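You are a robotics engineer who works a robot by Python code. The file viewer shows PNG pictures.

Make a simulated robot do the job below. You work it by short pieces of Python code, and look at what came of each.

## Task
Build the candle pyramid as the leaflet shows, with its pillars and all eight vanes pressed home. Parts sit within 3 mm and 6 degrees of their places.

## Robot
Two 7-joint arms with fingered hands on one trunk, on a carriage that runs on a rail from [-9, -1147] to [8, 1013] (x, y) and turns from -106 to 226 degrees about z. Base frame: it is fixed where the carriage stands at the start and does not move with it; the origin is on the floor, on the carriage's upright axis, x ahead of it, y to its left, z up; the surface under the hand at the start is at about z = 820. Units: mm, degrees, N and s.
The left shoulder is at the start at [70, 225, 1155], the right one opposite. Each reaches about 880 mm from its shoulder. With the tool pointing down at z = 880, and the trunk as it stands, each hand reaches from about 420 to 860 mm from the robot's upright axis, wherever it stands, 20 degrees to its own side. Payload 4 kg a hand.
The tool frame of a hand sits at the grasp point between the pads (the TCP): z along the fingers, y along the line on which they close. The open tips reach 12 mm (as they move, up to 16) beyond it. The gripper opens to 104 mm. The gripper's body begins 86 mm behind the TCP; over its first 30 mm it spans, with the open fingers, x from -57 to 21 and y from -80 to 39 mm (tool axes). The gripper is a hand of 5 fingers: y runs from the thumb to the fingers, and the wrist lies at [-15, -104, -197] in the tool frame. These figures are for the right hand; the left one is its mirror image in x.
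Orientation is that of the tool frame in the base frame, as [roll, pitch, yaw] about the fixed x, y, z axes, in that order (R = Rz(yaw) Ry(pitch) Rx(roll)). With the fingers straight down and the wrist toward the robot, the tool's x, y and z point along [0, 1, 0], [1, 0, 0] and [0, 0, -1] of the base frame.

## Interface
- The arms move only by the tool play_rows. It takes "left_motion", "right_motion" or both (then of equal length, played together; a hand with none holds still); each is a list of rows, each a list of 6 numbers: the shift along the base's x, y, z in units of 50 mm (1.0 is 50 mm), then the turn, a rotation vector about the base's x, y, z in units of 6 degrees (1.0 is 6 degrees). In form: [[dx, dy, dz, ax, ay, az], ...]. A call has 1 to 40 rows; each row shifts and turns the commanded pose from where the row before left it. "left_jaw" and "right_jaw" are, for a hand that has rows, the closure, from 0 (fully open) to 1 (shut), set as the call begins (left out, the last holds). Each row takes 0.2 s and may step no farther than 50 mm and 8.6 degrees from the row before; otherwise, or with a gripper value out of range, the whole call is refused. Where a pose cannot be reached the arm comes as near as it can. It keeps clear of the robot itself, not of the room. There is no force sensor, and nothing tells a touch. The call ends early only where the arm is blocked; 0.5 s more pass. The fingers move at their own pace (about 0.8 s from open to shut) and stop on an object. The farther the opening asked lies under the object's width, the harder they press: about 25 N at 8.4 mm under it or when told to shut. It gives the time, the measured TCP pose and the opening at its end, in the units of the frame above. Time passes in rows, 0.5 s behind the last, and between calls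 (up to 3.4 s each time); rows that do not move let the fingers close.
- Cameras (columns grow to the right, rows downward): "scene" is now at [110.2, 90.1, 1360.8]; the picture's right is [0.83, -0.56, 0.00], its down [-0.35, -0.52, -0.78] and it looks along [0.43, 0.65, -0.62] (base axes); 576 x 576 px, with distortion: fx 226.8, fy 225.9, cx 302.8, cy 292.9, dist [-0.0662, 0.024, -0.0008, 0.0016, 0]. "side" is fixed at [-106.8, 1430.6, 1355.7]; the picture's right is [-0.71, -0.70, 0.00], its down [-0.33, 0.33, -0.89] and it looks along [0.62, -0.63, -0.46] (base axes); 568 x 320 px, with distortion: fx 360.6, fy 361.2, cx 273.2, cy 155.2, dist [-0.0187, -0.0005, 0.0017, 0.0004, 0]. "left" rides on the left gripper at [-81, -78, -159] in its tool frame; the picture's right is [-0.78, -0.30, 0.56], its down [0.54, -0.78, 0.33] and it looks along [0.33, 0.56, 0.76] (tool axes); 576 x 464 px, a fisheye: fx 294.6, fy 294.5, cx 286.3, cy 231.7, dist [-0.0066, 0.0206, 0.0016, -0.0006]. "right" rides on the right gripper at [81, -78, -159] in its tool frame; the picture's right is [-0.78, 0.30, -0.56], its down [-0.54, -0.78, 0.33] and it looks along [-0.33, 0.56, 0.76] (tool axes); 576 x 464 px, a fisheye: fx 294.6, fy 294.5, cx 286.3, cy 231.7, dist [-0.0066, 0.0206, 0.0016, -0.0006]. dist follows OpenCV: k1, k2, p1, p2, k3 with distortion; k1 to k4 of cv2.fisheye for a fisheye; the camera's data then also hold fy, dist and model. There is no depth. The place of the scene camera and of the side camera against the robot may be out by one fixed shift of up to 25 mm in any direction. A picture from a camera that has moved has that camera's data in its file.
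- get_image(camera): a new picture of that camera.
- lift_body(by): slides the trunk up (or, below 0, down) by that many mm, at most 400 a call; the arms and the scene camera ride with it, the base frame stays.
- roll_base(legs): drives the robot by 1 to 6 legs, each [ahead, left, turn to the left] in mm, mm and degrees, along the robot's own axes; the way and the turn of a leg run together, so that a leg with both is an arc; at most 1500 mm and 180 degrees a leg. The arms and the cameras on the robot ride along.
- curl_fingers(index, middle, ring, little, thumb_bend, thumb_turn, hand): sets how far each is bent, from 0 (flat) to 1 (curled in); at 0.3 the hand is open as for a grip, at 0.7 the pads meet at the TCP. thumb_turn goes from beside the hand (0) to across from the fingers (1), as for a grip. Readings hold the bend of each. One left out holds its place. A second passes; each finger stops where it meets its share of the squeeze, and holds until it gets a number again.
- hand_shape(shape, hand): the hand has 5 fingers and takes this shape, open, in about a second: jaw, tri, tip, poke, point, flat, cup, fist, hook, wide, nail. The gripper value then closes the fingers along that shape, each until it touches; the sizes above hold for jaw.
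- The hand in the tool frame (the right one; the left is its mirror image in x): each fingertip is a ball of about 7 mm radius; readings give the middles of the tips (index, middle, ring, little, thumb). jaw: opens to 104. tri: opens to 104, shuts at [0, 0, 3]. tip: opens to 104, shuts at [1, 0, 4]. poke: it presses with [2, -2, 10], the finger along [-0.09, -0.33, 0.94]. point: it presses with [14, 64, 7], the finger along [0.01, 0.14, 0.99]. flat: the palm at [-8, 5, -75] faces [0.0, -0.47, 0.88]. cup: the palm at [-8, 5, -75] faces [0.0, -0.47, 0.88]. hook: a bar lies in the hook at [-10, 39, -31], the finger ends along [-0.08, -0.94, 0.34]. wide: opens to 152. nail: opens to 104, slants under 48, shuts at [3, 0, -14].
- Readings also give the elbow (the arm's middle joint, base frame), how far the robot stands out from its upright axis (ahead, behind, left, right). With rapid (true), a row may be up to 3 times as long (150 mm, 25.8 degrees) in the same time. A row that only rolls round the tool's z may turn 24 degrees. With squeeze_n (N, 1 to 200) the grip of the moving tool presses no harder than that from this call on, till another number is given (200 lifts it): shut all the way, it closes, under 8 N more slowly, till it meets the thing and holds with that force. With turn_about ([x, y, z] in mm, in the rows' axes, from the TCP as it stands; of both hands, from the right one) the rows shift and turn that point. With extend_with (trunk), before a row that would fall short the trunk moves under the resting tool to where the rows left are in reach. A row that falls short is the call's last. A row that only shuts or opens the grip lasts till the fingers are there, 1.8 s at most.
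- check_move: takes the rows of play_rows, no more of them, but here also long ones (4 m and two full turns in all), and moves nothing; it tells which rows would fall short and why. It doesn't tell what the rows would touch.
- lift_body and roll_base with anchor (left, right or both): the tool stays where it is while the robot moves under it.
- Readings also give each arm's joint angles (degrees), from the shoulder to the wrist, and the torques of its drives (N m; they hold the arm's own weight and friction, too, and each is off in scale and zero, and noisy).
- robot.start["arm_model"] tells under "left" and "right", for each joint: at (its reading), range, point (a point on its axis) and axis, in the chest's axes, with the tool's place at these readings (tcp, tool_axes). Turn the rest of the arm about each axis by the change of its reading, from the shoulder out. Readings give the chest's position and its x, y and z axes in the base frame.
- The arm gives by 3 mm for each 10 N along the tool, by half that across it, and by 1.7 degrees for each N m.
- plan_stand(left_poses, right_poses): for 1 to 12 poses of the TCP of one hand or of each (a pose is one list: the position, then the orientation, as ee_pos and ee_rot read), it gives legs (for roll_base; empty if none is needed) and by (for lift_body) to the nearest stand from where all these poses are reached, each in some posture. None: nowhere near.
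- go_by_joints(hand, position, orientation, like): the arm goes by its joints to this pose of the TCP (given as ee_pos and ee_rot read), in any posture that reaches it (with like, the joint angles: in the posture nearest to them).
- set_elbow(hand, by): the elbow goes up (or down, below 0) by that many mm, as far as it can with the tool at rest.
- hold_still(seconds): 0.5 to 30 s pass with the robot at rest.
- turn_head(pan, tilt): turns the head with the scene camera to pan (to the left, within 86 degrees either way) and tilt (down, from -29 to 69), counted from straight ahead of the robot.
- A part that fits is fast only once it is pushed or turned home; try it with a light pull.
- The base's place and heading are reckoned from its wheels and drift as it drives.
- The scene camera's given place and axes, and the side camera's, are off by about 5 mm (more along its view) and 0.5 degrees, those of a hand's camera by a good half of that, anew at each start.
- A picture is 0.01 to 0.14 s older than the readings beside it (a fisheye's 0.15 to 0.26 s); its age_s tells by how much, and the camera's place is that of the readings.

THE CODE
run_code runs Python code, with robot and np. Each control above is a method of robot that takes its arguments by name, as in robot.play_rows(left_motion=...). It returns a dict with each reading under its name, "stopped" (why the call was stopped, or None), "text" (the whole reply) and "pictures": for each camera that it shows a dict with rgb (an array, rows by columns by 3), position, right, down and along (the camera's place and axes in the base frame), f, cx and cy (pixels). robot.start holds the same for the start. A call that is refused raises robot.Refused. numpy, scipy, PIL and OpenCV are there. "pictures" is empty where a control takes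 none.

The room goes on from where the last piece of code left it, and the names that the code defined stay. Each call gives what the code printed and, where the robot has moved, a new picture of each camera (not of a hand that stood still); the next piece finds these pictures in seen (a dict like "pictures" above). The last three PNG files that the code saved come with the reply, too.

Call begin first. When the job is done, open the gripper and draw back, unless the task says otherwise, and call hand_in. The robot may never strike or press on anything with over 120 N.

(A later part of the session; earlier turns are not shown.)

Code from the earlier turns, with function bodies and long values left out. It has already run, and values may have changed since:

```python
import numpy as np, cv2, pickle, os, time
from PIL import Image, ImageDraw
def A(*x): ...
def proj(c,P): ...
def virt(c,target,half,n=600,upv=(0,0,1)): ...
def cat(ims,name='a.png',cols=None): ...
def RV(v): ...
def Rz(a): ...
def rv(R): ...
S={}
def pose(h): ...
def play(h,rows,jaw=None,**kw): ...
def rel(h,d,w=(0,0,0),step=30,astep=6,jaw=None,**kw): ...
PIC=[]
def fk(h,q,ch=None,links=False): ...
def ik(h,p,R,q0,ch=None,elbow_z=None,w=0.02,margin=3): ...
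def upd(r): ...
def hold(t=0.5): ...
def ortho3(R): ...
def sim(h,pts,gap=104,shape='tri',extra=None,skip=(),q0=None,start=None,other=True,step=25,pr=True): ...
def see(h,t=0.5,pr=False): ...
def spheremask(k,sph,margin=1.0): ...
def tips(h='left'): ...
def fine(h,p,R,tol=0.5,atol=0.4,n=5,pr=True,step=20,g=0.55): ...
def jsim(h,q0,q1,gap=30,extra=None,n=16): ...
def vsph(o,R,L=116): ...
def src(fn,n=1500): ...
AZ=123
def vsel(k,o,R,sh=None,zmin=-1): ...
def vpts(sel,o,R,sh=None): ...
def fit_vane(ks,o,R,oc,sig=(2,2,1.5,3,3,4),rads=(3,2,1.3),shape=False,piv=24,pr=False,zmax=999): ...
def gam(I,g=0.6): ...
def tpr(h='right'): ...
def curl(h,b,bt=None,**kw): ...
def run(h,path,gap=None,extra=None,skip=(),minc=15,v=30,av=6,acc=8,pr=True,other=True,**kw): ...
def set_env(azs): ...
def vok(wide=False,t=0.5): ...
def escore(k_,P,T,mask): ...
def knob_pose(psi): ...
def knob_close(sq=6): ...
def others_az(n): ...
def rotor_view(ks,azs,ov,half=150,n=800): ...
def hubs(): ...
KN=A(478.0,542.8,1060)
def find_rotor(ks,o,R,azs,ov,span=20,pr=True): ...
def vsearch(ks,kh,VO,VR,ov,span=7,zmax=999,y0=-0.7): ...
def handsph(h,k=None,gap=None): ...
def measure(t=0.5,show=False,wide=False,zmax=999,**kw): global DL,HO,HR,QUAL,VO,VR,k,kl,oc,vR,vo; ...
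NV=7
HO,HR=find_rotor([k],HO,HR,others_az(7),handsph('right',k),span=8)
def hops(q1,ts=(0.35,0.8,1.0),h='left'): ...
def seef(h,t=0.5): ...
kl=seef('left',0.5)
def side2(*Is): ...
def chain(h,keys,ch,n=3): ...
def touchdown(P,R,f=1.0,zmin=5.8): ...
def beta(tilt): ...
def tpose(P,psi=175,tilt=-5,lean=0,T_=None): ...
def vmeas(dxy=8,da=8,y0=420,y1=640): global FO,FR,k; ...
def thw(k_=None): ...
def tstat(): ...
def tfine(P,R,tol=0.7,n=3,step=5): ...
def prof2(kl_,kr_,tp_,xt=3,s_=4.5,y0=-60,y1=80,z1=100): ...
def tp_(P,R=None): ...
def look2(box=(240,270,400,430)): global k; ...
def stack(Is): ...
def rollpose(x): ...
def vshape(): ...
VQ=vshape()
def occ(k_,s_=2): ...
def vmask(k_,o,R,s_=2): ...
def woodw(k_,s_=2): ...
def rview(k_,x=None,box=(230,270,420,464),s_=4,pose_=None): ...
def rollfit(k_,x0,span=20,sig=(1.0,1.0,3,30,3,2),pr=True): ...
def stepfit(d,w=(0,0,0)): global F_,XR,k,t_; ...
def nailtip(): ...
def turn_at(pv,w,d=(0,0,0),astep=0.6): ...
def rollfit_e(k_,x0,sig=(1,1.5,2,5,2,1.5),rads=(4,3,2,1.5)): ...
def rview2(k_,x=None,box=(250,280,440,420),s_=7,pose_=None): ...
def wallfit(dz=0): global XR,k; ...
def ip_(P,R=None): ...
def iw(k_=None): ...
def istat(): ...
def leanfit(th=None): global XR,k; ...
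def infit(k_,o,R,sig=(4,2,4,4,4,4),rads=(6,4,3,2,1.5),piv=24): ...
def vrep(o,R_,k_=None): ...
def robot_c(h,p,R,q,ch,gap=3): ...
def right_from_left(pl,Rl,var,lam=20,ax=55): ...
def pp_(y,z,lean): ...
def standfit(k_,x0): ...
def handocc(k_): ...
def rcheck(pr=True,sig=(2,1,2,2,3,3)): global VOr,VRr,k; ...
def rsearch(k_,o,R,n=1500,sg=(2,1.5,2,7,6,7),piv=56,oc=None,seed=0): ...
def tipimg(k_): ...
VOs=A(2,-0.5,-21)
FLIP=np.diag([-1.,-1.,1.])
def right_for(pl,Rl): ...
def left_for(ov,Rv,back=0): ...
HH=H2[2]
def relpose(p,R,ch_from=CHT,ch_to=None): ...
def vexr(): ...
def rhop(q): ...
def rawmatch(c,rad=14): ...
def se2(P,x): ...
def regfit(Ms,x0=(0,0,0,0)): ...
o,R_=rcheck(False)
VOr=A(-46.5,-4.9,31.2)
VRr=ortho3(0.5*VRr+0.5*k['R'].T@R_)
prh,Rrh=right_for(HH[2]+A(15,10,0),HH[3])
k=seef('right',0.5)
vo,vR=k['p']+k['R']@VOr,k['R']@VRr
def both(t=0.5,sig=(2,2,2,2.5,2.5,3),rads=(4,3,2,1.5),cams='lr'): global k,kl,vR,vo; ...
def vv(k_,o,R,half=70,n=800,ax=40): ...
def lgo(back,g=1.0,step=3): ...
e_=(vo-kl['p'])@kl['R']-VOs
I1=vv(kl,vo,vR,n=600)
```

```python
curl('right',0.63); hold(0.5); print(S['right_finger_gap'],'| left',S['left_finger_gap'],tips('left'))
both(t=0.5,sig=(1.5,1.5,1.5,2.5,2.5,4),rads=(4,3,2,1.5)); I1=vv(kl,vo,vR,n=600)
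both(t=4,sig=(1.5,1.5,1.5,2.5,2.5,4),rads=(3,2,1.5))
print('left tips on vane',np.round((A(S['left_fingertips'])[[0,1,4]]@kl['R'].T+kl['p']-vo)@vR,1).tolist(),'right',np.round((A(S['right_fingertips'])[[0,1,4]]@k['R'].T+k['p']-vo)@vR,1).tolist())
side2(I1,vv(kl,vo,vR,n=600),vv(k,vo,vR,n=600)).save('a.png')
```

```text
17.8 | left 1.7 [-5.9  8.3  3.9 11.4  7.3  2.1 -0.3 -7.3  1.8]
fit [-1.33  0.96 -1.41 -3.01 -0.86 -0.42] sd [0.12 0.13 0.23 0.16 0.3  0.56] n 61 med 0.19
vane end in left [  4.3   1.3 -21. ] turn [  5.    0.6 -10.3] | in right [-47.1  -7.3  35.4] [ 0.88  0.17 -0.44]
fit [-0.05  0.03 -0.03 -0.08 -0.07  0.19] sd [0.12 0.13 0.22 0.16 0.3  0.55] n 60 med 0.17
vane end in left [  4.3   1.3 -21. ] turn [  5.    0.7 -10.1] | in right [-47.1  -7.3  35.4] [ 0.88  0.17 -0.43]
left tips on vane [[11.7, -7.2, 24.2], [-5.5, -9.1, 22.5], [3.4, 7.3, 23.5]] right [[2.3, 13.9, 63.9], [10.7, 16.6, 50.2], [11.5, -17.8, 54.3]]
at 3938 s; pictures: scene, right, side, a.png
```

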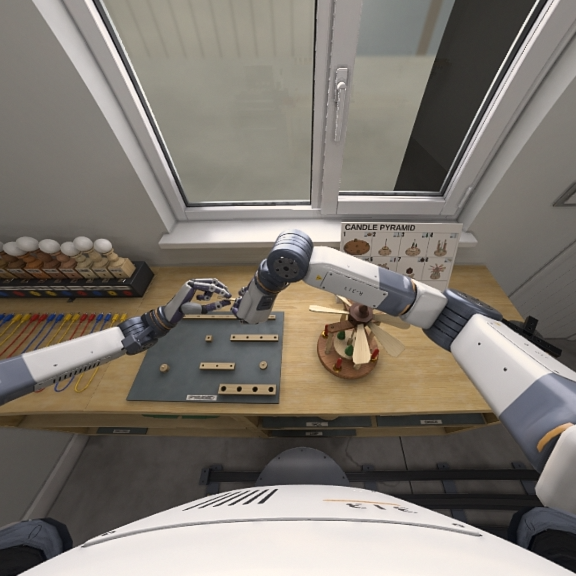

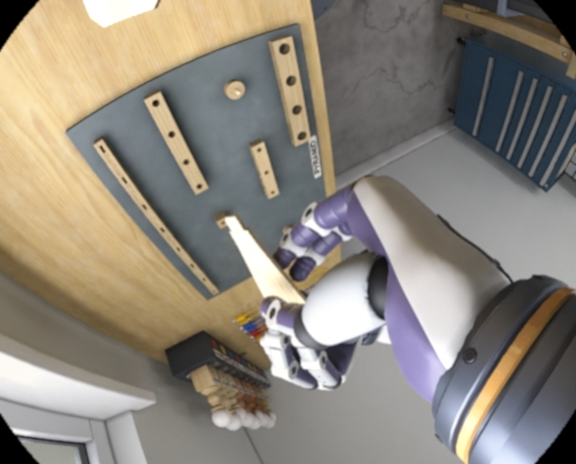

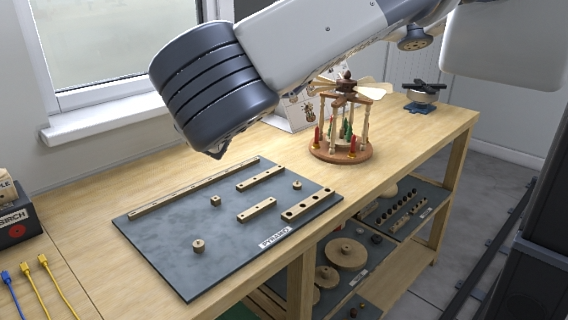

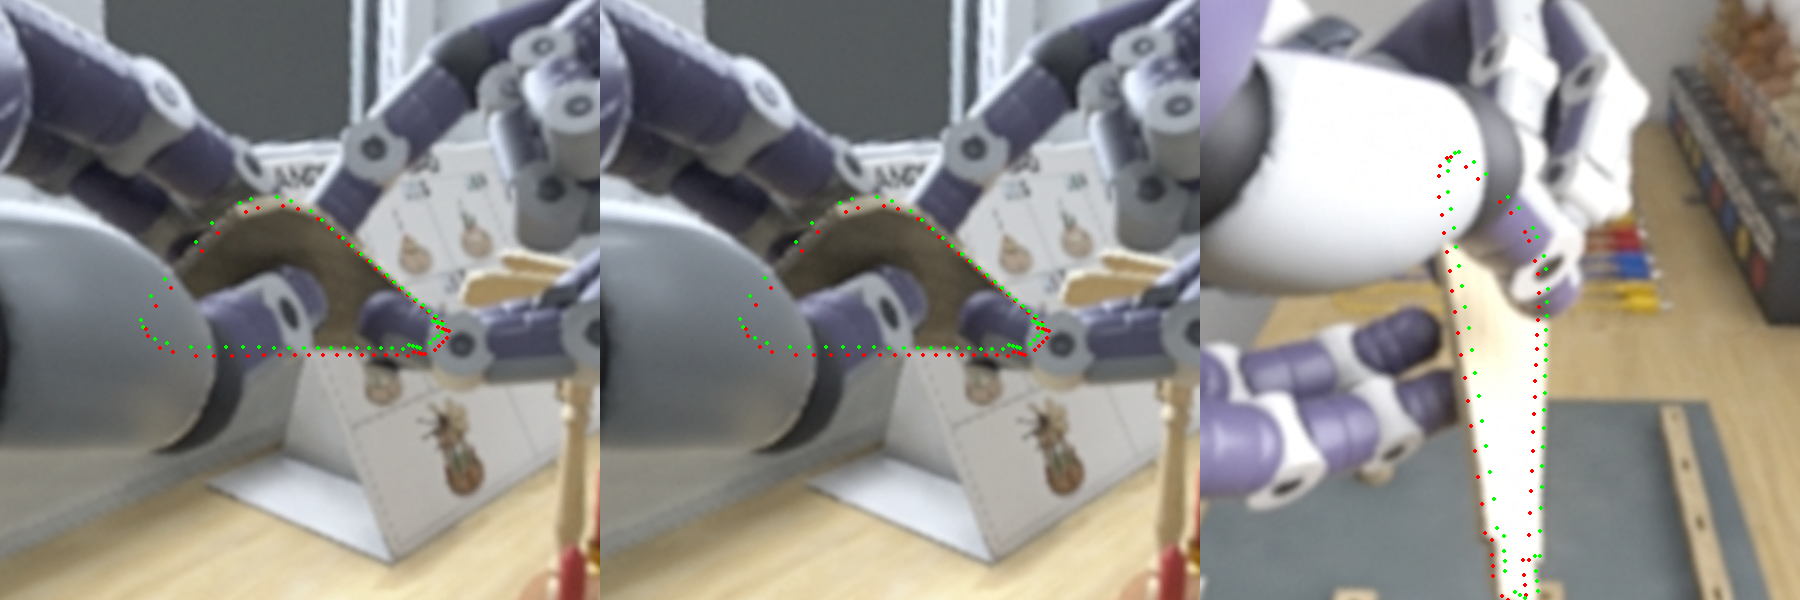

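```python
upd(robot.curl_fingers(hand='left',middle=0.725)); hold(0.5); print(S['left_finger_gap'],tips('left'),S['left_bend'])
both(t=0.5,sig=(1.5,1.5,1.5,2.5,2.5,6),rads=(5,4,3,2,1.5)); I1=vv(kl,vo,vR,n=600)
both(t=3,sig=(1.5,1.5,1.5,2.5,2.5,4),rads=(3,2,1.5))
print('left tips on vane',np.round((A(S['left_fingertips'])[[0,1,4]]@kl['R'].T+kl['p']-vo)@vR,1).tolist())
side2(I1,vv(kl,vo,vR,n=600),vv(k,vo,vR,n=600)).save('a.png')
for n in ['home_in','creep','enter','slide_in','pushv','press2','seat_status','let_go','end_push','vok','vex']:
    try: src(n)
    except Exception as e: print(n,'ERR',e)
```

```text
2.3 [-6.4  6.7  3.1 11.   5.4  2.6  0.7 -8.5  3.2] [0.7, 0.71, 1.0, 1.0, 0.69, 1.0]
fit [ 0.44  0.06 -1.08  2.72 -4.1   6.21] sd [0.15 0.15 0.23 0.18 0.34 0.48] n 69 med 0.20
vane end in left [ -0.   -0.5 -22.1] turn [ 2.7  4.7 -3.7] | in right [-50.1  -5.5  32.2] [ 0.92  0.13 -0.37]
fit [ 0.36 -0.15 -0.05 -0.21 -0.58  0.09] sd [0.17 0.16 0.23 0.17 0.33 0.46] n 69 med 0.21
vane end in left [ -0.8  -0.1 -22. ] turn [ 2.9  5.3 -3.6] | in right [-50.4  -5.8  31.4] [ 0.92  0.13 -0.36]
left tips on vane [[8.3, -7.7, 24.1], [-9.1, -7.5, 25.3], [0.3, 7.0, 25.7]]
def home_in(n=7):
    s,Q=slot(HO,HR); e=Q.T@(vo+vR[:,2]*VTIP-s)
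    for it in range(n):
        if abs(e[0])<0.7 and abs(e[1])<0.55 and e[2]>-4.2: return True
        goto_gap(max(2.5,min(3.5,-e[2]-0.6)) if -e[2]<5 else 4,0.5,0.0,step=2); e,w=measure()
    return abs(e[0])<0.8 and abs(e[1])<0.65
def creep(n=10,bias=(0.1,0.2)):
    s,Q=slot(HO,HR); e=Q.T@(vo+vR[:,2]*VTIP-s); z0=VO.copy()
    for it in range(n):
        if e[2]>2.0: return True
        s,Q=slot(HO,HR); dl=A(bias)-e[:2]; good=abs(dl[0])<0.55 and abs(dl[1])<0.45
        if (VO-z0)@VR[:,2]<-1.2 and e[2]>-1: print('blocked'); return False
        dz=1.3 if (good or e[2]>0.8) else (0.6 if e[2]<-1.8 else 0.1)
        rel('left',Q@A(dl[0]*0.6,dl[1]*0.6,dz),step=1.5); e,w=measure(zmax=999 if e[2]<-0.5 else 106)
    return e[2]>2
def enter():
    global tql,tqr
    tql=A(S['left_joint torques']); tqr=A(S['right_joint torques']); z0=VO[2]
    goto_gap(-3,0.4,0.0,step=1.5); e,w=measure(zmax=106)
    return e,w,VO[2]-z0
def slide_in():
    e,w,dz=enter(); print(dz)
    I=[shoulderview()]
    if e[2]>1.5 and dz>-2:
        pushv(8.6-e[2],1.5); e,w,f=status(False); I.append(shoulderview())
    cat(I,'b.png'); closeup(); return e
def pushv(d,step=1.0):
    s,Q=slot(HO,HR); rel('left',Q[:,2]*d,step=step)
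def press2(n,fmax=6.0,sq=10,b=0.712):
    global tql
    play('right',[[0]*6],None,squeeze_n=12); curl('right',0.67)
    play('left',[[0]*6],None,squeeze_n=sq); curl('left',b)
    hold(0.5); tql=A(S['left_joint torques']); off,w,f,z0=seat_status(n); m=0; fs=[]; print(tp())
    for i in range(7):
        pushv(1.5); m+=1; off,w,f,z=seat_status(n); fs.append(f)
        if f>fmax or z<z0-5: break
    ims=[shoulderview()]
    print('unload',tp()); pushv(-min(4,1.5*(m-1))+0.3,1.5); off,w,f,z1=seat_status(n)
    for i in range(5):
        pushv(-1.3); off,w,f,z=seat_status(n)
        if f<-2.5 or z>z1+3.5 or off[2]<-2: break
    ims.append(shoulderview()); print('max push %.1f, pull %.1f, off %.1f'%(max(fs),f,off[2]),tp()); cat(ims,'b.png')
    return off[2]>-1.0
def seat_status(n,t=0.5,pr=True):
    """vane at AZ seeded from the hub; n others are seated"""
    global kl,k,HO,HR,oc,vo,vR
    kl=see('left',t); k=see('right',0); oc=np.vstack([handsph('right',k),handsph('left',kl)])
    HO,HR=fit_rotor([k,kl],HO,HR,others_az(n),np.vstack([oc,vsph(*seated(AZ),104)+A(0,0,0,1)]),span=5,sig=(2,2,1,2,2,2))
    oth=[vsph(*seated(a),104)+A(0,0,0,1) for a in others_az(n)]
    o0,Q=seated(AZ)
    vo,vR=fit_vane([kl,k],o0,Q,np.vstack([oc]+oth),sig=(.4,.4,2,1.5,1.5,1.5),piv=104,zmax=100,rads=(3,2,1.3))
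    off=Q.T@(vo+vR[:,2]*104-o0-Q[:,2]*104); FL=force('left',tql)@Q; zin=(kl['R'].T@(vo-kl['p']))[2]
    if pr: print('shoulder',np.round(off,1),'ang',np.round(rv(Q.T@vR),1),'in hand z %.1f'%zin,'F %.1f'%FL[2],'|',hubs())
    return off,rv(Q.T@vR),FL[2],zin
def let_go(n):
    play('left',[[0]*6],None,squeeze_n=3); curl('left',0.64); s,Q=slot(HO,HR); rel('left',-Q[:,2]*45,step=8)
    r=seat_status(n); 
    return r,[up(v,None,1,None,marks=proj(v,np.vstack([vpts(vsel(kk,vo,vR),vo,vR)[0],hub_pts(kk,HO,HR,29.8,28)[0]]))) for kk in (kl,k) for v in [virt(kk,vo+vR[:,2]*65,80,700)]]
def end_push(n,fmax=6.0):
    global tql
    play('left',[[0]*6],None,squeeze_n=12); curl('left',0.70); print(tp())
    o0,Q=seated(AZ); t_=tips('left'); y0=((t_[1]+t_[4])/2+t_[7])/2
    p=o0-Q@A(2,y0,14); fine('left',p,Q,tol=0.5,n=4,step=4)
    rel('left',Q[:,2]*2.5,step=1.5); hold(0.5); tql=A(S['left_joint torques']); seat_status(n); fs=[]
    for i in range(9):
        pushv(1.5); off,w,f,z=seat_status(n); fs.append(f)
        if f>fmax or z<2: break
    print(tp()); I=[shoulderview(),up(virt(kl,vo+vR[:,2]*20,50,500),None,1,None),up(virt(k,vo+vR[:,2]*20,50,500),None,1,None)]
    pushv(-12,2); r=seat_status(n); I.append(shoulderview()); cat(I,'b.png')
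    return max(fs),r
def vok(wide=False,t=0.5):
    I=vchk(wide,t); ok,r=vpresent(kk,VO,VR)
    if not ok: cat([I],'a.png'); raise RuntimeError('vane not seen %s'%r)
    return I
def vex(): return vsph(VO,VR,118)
at 3943 s; pictures: scene, side, a.png
```

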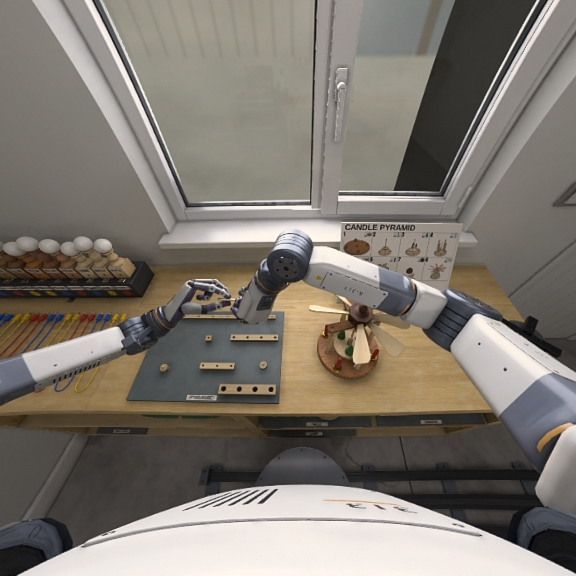

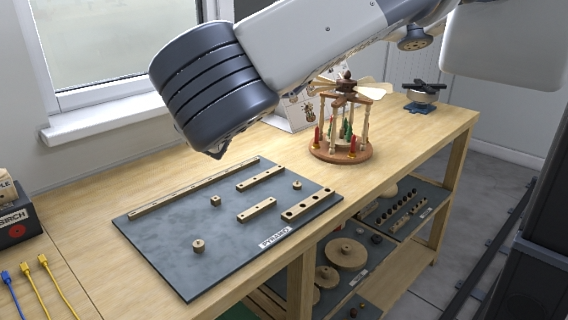

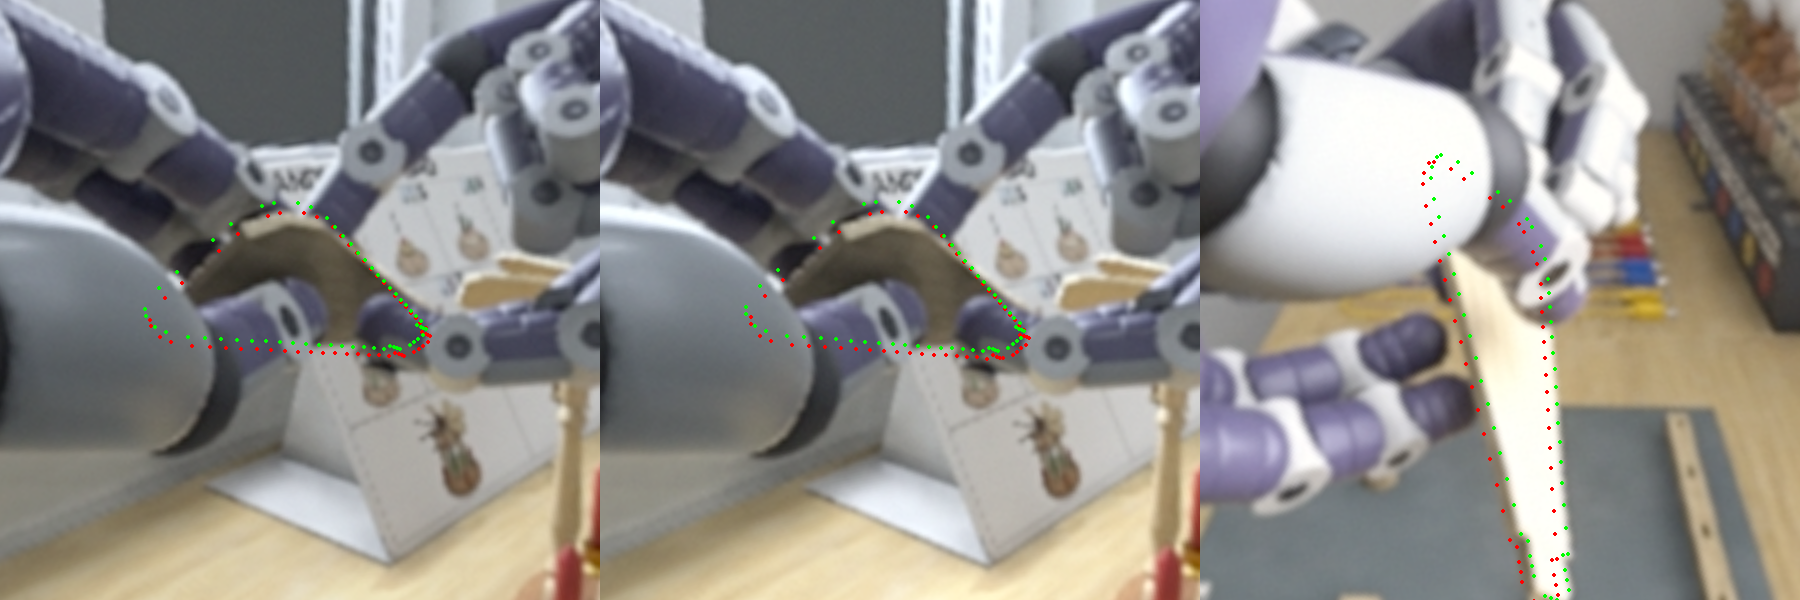

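```python
src('vsearch'); src('vchk')
VO=A(2,-0.5,-21); VR=np.eye(3); TIGHT=False
def lwide(t=0.5):
    global kl,k,VO,VR,vo,vR,QUAL
    kl=seef('left',t); k=seef('right',0); ov=np.vstack([handsph('right',k),handsph('left',kl)]); best=[]
    for rz in (-10,0,10):
        o1,R1,q_=vsearch([kl,k],kl,VO,VR@Rz(rz),ov,span=8); best.append((q_,o1,R1)); print(q_,np.round(o1,1),np.round(rv(R1),1))
    return best
best=lwide()
Is=[]
for q_,o1,R1 in best: Is.append(vv(kl,kl['p']+kl['R']@o1,kl['R']@R1,n=600))
side2(*Is).save('a.png')
```

```text
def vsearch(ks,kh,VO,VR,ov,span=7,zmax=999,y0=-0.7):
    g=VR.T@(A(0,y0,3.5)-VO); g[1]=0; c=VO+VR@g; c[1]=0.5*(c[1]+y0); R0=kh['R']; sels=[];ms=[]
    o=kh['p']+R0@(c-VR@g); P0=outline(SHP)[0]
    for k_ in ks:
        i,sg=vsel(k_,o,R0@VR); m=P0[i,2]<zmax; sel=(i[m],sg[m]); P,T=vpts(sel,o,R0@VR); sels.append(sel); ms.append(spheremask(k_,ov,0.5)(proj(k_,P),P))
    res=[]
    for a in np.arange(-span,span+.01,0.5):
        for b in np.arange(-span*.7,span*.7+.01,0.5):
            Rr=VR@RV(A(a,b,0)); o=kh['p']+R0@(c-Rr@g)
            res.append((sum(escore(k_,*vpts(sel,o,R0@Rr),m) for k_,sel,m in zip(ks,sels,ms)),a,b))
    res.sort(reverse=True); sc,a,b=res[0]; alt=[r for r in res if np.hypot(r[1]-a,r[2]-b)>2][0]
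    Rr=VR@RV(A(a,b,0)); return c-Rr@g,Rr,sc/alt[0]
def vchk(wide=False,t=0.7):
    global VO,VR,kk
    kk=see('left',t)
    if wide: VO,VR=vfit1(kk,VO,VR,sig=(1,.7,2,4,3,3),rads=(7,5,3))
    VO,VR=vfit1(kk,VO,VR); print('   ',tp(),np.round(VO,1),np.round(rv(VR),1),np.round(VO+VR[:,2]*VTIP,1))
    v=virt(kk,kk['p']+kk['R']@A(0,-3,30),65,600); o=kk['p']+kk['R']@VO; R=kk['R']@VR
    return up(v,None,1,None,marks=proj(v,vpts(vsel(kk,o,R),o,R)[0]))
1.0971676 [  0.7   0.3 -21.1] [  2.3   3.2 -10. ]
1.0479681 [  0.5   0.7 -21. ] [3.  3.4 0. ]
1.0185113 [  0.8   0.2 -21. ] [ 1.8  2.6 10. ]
at 3943 s; pictures: scene, side, a.png
```

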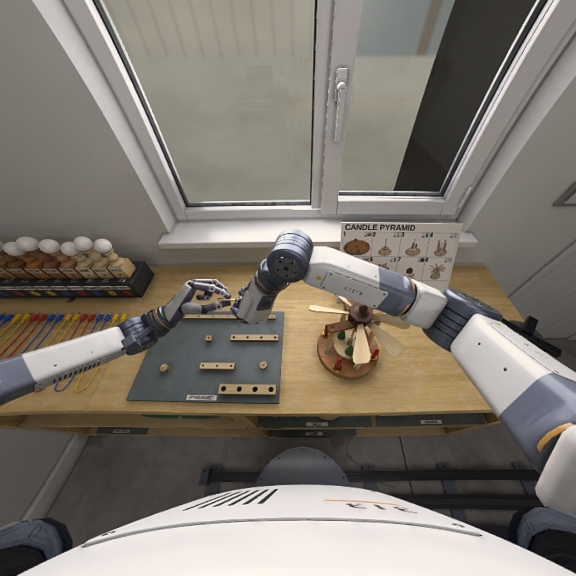

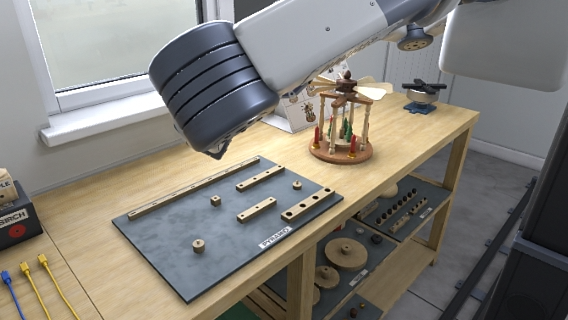

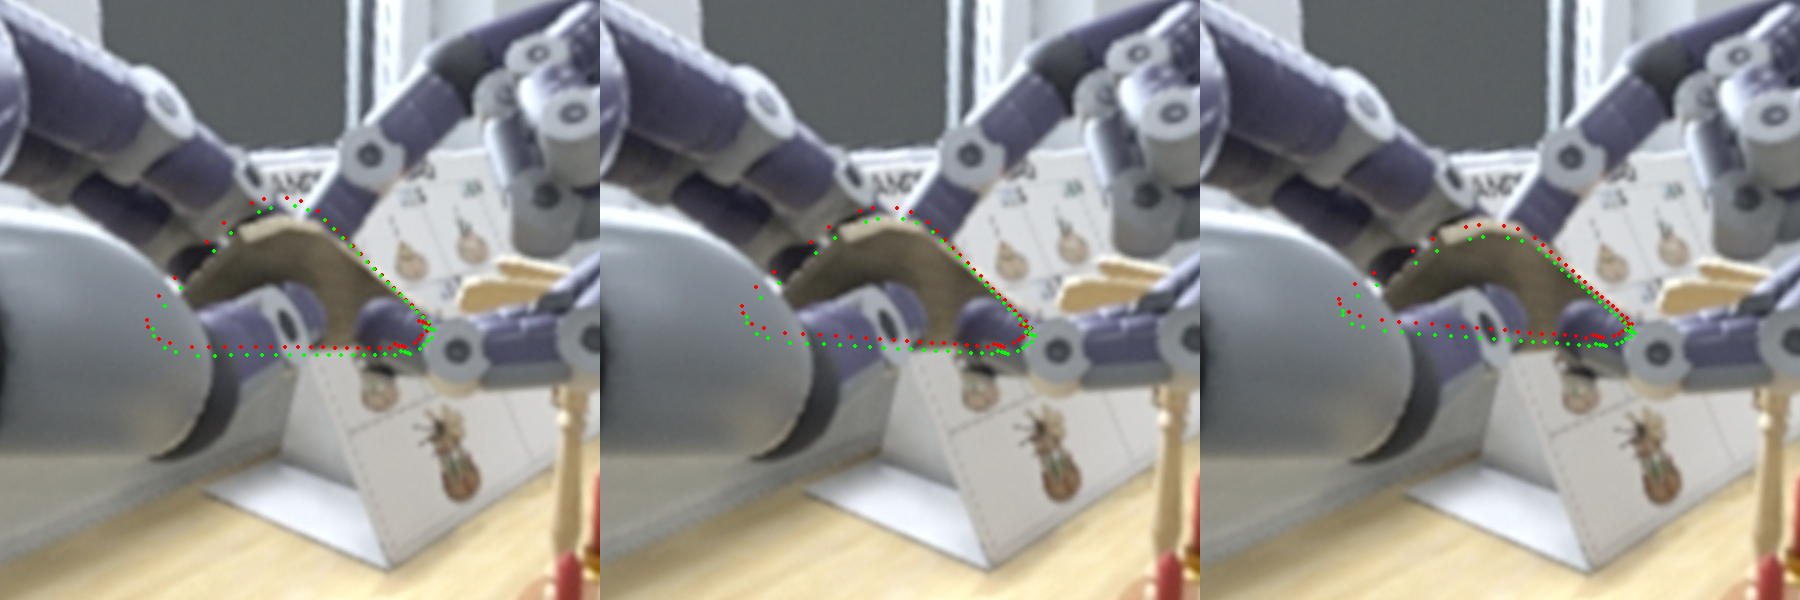

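```python
p,R=pose('right'); rel('right',-R[:,2]*45,step=5)
kl=seef('left',0.5); k=seef('right',0); ov=np.vstack([handsph('right',k),handsph('left',kl)]); c_=[]
for rz in (-4,3):
    for x_ in (1,4):
        for y_ in (-1.5,0):
            for a_ in (0,3):
                o1,R1=fit_vane([kl,k],kl['p']+kl['R']@A(x_,y_,-21),kl['R']@RV(A(a_,2,rz)),ov,sig=(2,1.5,2,3,3,4),rads=(5,3,2,1.5))
                sc=sum(escore(k_,P,T,spheremask(k_,ov,0.5)(proj(k_,P),P)) for k_ in (kl,k) for P,T in [vpts(vsel(k_,o1,R1),o1,R1)]); c_.append((round(sc),o1,R1))
c_.sort(key=lambda r_:-r_[0])
for sc,o1,R1 in c_[:5]: print(sc,np.round((o1-kl['p'])@kl['R'],1),np.round(rv(kl['R'].T@R1),1))
vo,vR=c_[0][1:]; VO=(vo-kl['p'])@kl['R']; VR=kl['R'].T@vR
print('left tips on vane',np.round((A(S['left_fingertips'])[[0,1,4]]@kl['R'].T+kl['p']-vo)@vR,1).tolist())
side2(vv(kl,vo,vR),vv(k,vo,vR)).save('a.png')
```

```text
3685 [  3.   -3.2 -22.7] [-0.6  1.2 -3.3]
3681 [  2.9  -3.2 -22.7] [-0.6  1.2 -3.3]
3681 [  2.9  -3.2 -22.8] [-0.6  1.2 -3.2]
3680 [  3.   -3.1 -22.6] [-0.5  1.2 -3.2]
3674 [  2.8  -3.1 -22.8] [-0.5  1.3 -3.1]
left tips on vane [[-10.4, 9.0, 25.7], [7.0, 8.7, 25.6], [-2.5, -5.7, 25.8]]
at 3946 s; pictures: scene, right, side, a.png
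```

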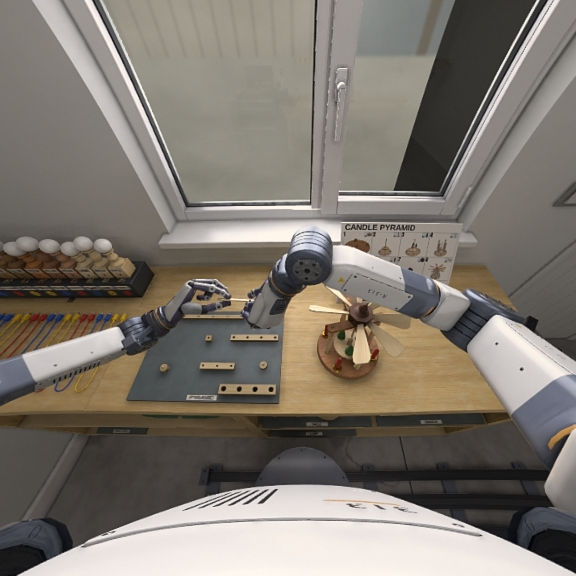

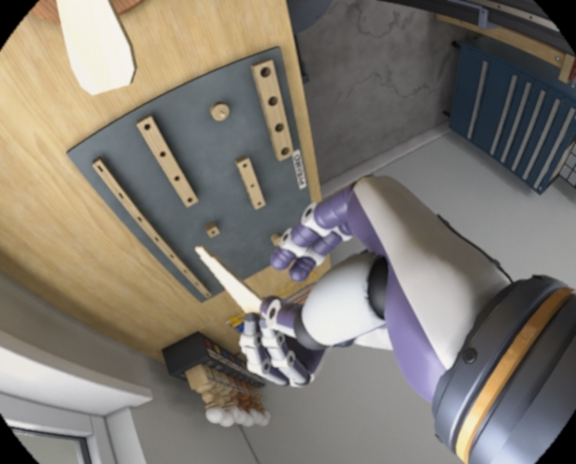

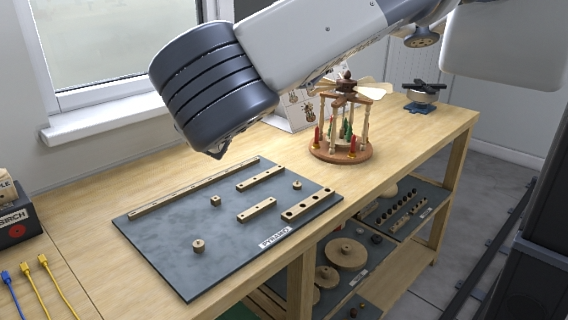

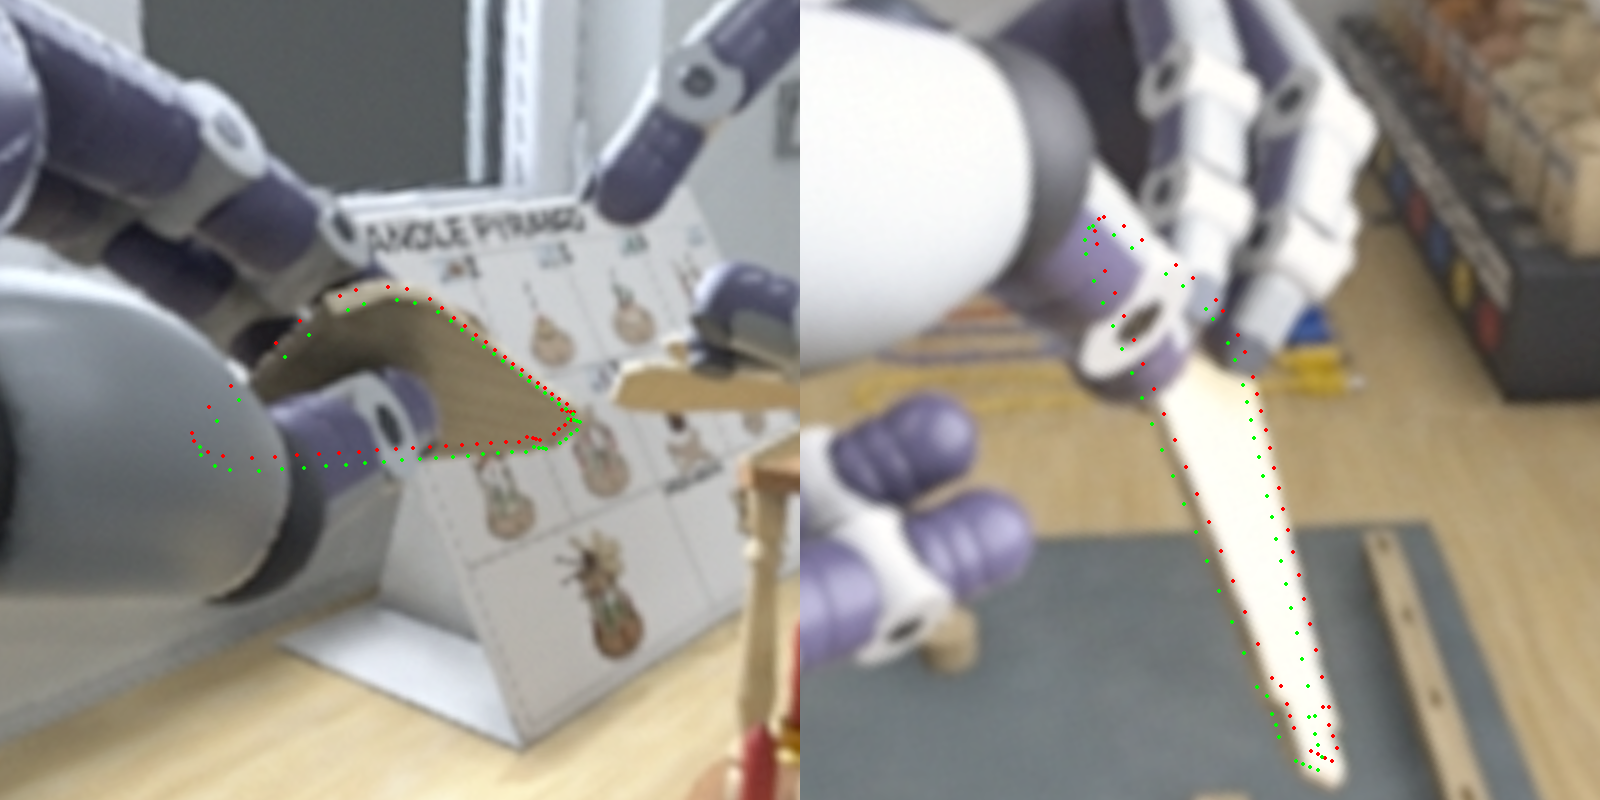

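```python
for c in PIC[::-1]:
    S_=c.get('S')
    if S_ and np.linalg.norm(A(S_['right_ee_pos'])-KN)<8 and abs(S_['robot x, y, heading'][1]-698)<5:
        print(c['id'],S_['right_joint angles'],S_['right_ee_pos'],S_['left_joint angles'],S_['chest position']); QK=A(S_['right_joint angles']); break
pK,RK=knob_pose(5); qUp=ik('right',pK+A(-30,-60,110),RK,QK); print(np.round(qUp[0]),qUp[1:3]); qUp=qUp[0]
print(S['right_joint angles'],AZ,NV,hubs(),KN)
p,R=pose('right')
sim('right',[(p-R[:,2]*40+A(0,0,40),R),(A(440,700,1200),R)],gap=18)
q1=ik('right',A(440,700,1200),R,A(S['right_joint angles']))[0]
print(jsim('right',q1,qUp,gap=18)[:3])
for t in np.linspace(0,1,6): print(np.round(fk('right',q1+t*(qUp-q1))[0]))
```

```text
1702 [29.3, 40.3, -42.7, 128.8, 24.2, -90.9, 50.4] [476.5, 544.2, 1059.4] [46.4, 69.9, -50.2, 125.8, 48.8, -72.7, 52.7] [4.4, 698.0, 1367.0]
[  36.   51.  -27.  139.   47. -101.   49.] (np.float64(0.0008224526309270716), np.float64(6.700846719633367e-05))
[57.0, 19.3, -67.0, 110.5, -111.4, 75.1, 53.3] 123 7 hub [ 478.7  539.2 1046.4] tilt [-0.3 -4.6] face 127.3 [ 478.   542.8 1060. ]
[ 442.  780. 1173.] q [  61.   23.  -62.  119. -105.   81.   59.] mg 25  elb [ 362.  363. 1219.] | fing-other.fing 65; thumb-other.fing 67; fing-other.thumb 69
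[ 440.  700. 1200.] q [ 61.  36. -54. 125. -95.  83.  54.] mg 19  elb [ 332.  293. 1236.] | fing-other.fing 119; thumb-other.fing 126; fing-other.thumb 127
[(np.float64(93.00966184798853), 'fing', 'hub'), (np.float64(106.97219230359556), 'thumb', 'hub'), (np.float64(117.28673955028424), 'thumb', 'hub')]
[ 440.  700. 1200.]
[ 387.  764. 1327.]
[ 436.  726. 1448.]
[ 536.  636. 1437.]
[ 558.  555. 1302.]
[ 447.  484. 1170.]
at 3946 s; pictures: none, as the robot has not moved
```

```python
qUp=ik('right',pK+A(15,-30,95),RK,QK); print(np.round(qUp[0]),qUp[1:3]); qUp=qUp[0]
p,R=pose('right'); run('right',[(p-R[:,2]*40+A(0,0,40),R),(A(450,700,1200),R)],gap=18,minc=12,v=18,pr=False)
w=jsim('right',A(S['right_joint angles']),qUp,gap=18); print(w[0]); assert w[0][0]>55
print(hops(qUp,(0.2,0.4,0.6,0.8,1.0),'right'))
play('right',[[0]*6],None,squeeze_n=12); curl('right',0.58); hold(0.5); print(S['right_fingertips'])
I1=vok(True)
k=see('right',0,pr=True); kl=see('left',0,pr=True); oc=np.vstack([handsph('right',k),handsph('left',kl),vsph(kl['p']+kl['R']@VO,kl['R']@VR,114)])
HO,HR=find_rotor([k,kl],HO,HR,others_az(7),oc,span=10); print(hubs())
cat(rotor_view([k,kl],others_az(7),oc),'a.png'); cat([I1],'b.png')
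```

```text
[  40.   43.  -34.  130.   40. -101.   47.] (np.float64(0.014443277554645565), np.float64(0.0022171828840555066))
(np.float64(71.61252111799882), 'thumb', 'hub')
0.2 [85.3, 46.0, -83.7, 124.8, -34.9, 26.0, 24.7] 19.0
0.4 [111.5, 46.7, -113.3, 126.3, -90.8, -41.0, 118.3] 19.0
0.6 [101.3, 52.0, -103.1, 127.5, -43.5, -49.1, 106.5] 19.0
0.8 [71.0, 54.5, -70.2, 129.1, 9.8, -59.8, 74.0] 19.0
1.0 [40.1, 42.8, -33.5, 130.5, 39.6, -100.8, 46.8] 19.0
True
[[6.2, 24.0, 4.9], [-11.3, 23.8, 3.9], [-25.5, -9.5, -63.9], [-36.0, -10.1, -67.2], [-0.1, -25.6, 3.0]]
      2.3 | [-6.4  6.7  3.1 11.   5.4  2.6  0.7 -8.5  3.2] | dy 14.6 mid -1.2 [  3.   -3.3 -22.8] [-1.2  1.6 -5.8] [ 6.2 -1.1 90.3]
loc 2403 right 117 med 0.30 [ 0.73  0.12  0.26  0.03 -0.04 -0.02]
loc 2404 left 46 med 0.47 [ 0.14  0.27  0.07  0.01 -0.02  0.  ]
[23887, 23853, 23848, 23834, 23763]
hub [ 478.9  539.6 1047. ] tilt [ 0.4 -3.9] face 127.3
at 3960 s; pictures: scene, right, side, a.png, b.png
```

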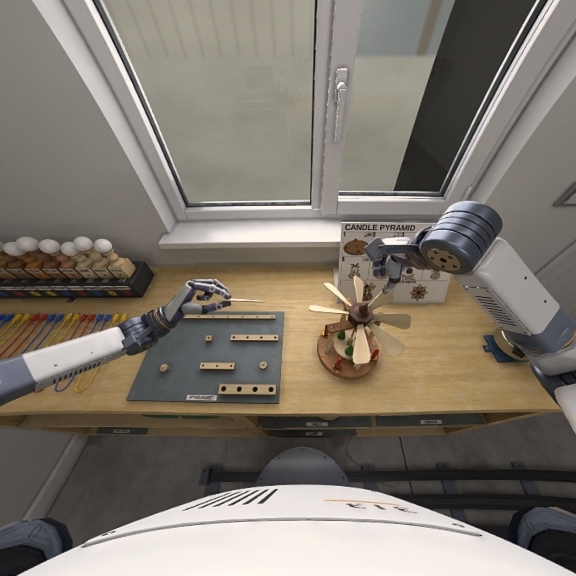

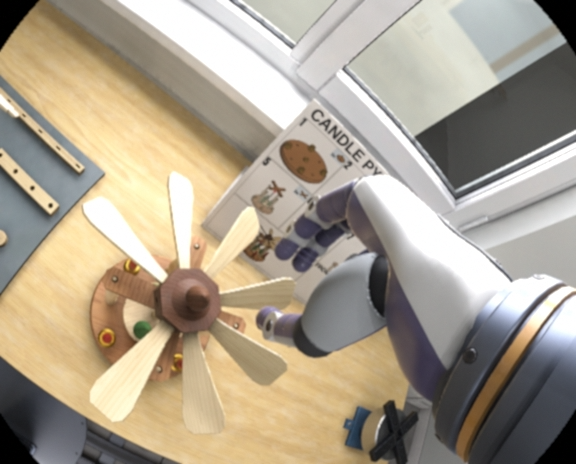

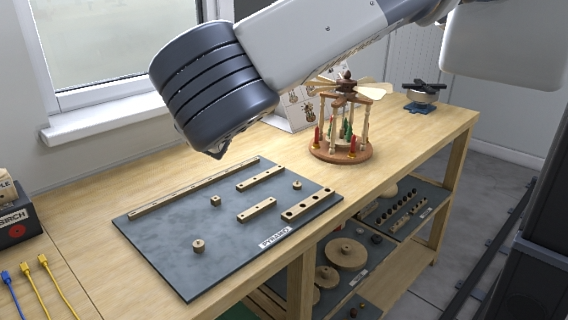

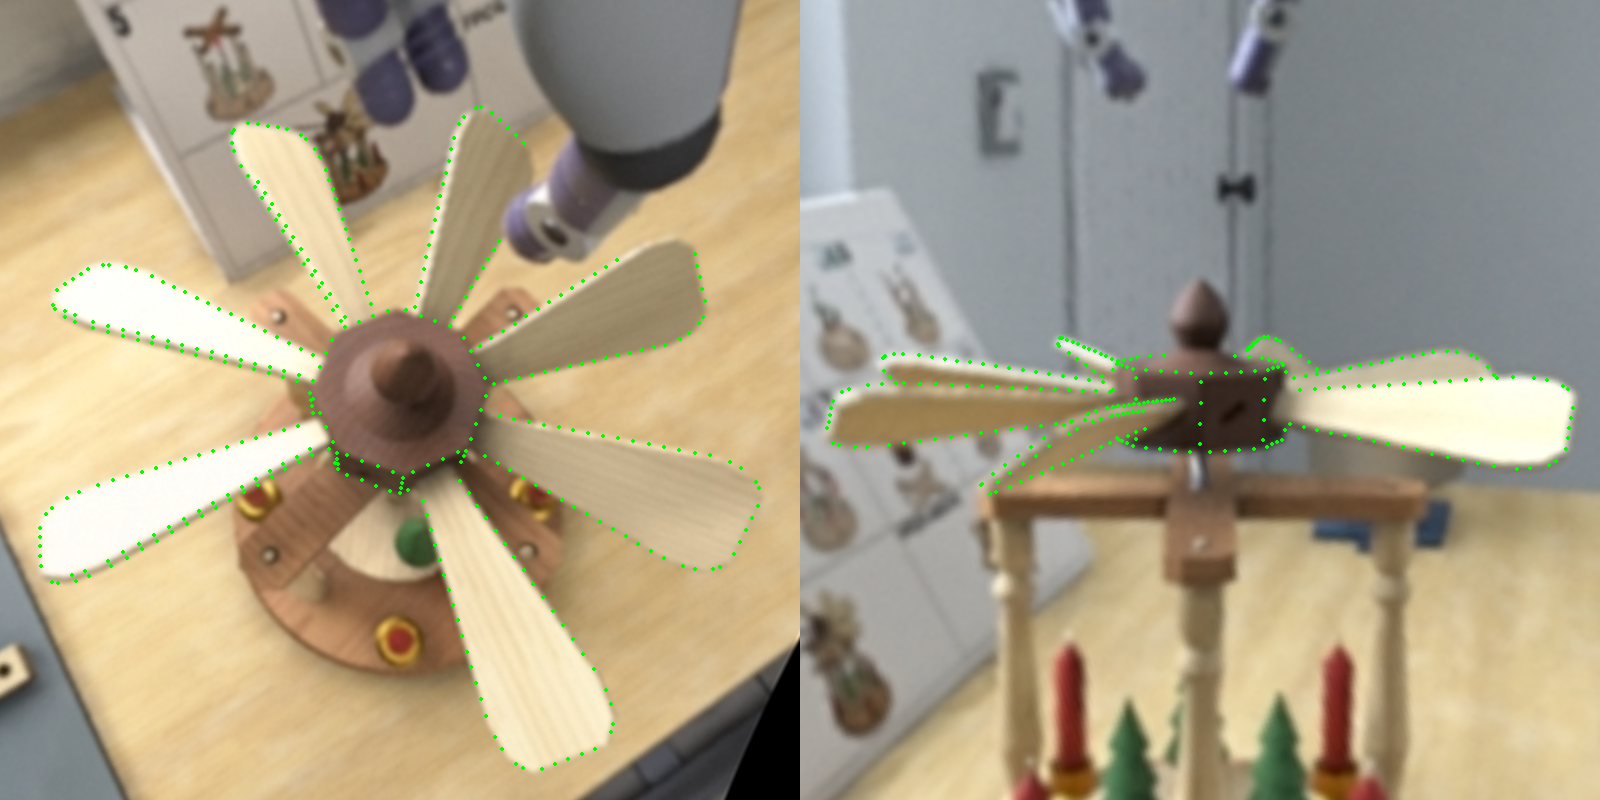

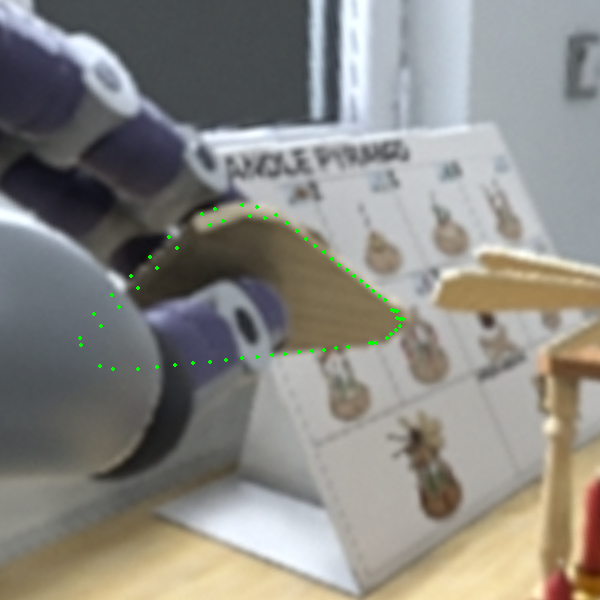

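```python
set_env(others_az(7))
kn_=HO+HR[:,2]*(1060-HO[2]); dK=(kn_-KN)*A(1,1,0); print(np.round(dK,1))
p,R=knob_pose(9); p=p+dK
run('right',[(p+A(0,0,45),R),(p+A(0,0,12),R)],gap=35,minc=2,v=10,av=2,acc=3,skip=('hub',))
fine('right',p,R,tol=0.7,n=2,step=3,pr=True)
knob_close(6); print(tpr())
p,R=knob_pose(5); k_=see('right'); rel('right',p-k_['p'],rv(R@k_['R'].T),step=1.5,astep=1.5); fine('right',p,R,tol=0.7,atol=1,n=2,step=2,pr=False)
k=see('right',0.5); kl=see('left',0); oc=np.vstack([handsph('right',k),handsph('left',kl),vsph(kl['p']+kl['R']@VO,kl['R']@VR,114)])
HO,HR=find_rotor([k,kl],A(478.2,542.3,1046.8),Rz(np.degrees(np.arctan2(HR[1,0],HR[0,0]))-3),others_az(7),oc,span=10); print(hubs(),tpr()); set_env(others_az(7))
cat(rotor_view([k,kl],others_az(7),oc),'a.png')
```

```text
[ 1.  -4.1 -0. ]
[ 478.  540. 1105.] q [ 34.  42. -39. 131.  33. -94.  46.] mg 13  elb [ 236.  260. 1158.] | fing-V1 55; thumb-V6 57; fing-V2 57
[ 478.  540. 1072.] q [ 30.  42. -41. 129.  29. -89.  46.] mg 14  elb [ 220.  257. 1148.] | fing-V1 24; thumb-V6 25; fing-V2 25
fine right 2 at [ 477.54  539.96 1061.06] err [ 0.39  0.1  -1.06] [ 0.03 -0.47 -0.19]
 15.1 | [  5.7  15.5   5.3 -11.6  15.3   4.7   0.6 -14.    4. ] | dy 29.4 mid 0.7[0.63, 0.63, 1.0, 1.0, 0.67, 1.0]fingers
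[20021, 20016, 20010, 20008, 20007]
hub [ 477.5  543.6 1046.6] tilt [ 3.4 -0.6] face 119.8  14.8 | [  5.   16.6   5.2 -11.5  13.2   3.1   1.  -13.7   3. ] | dy 28.6 mid 0.6[0.62, 0.65, 1.0, 1.0, 0.65, 1.0]fingers
at 3974 s; pictures: scene, right, side, a.png
```

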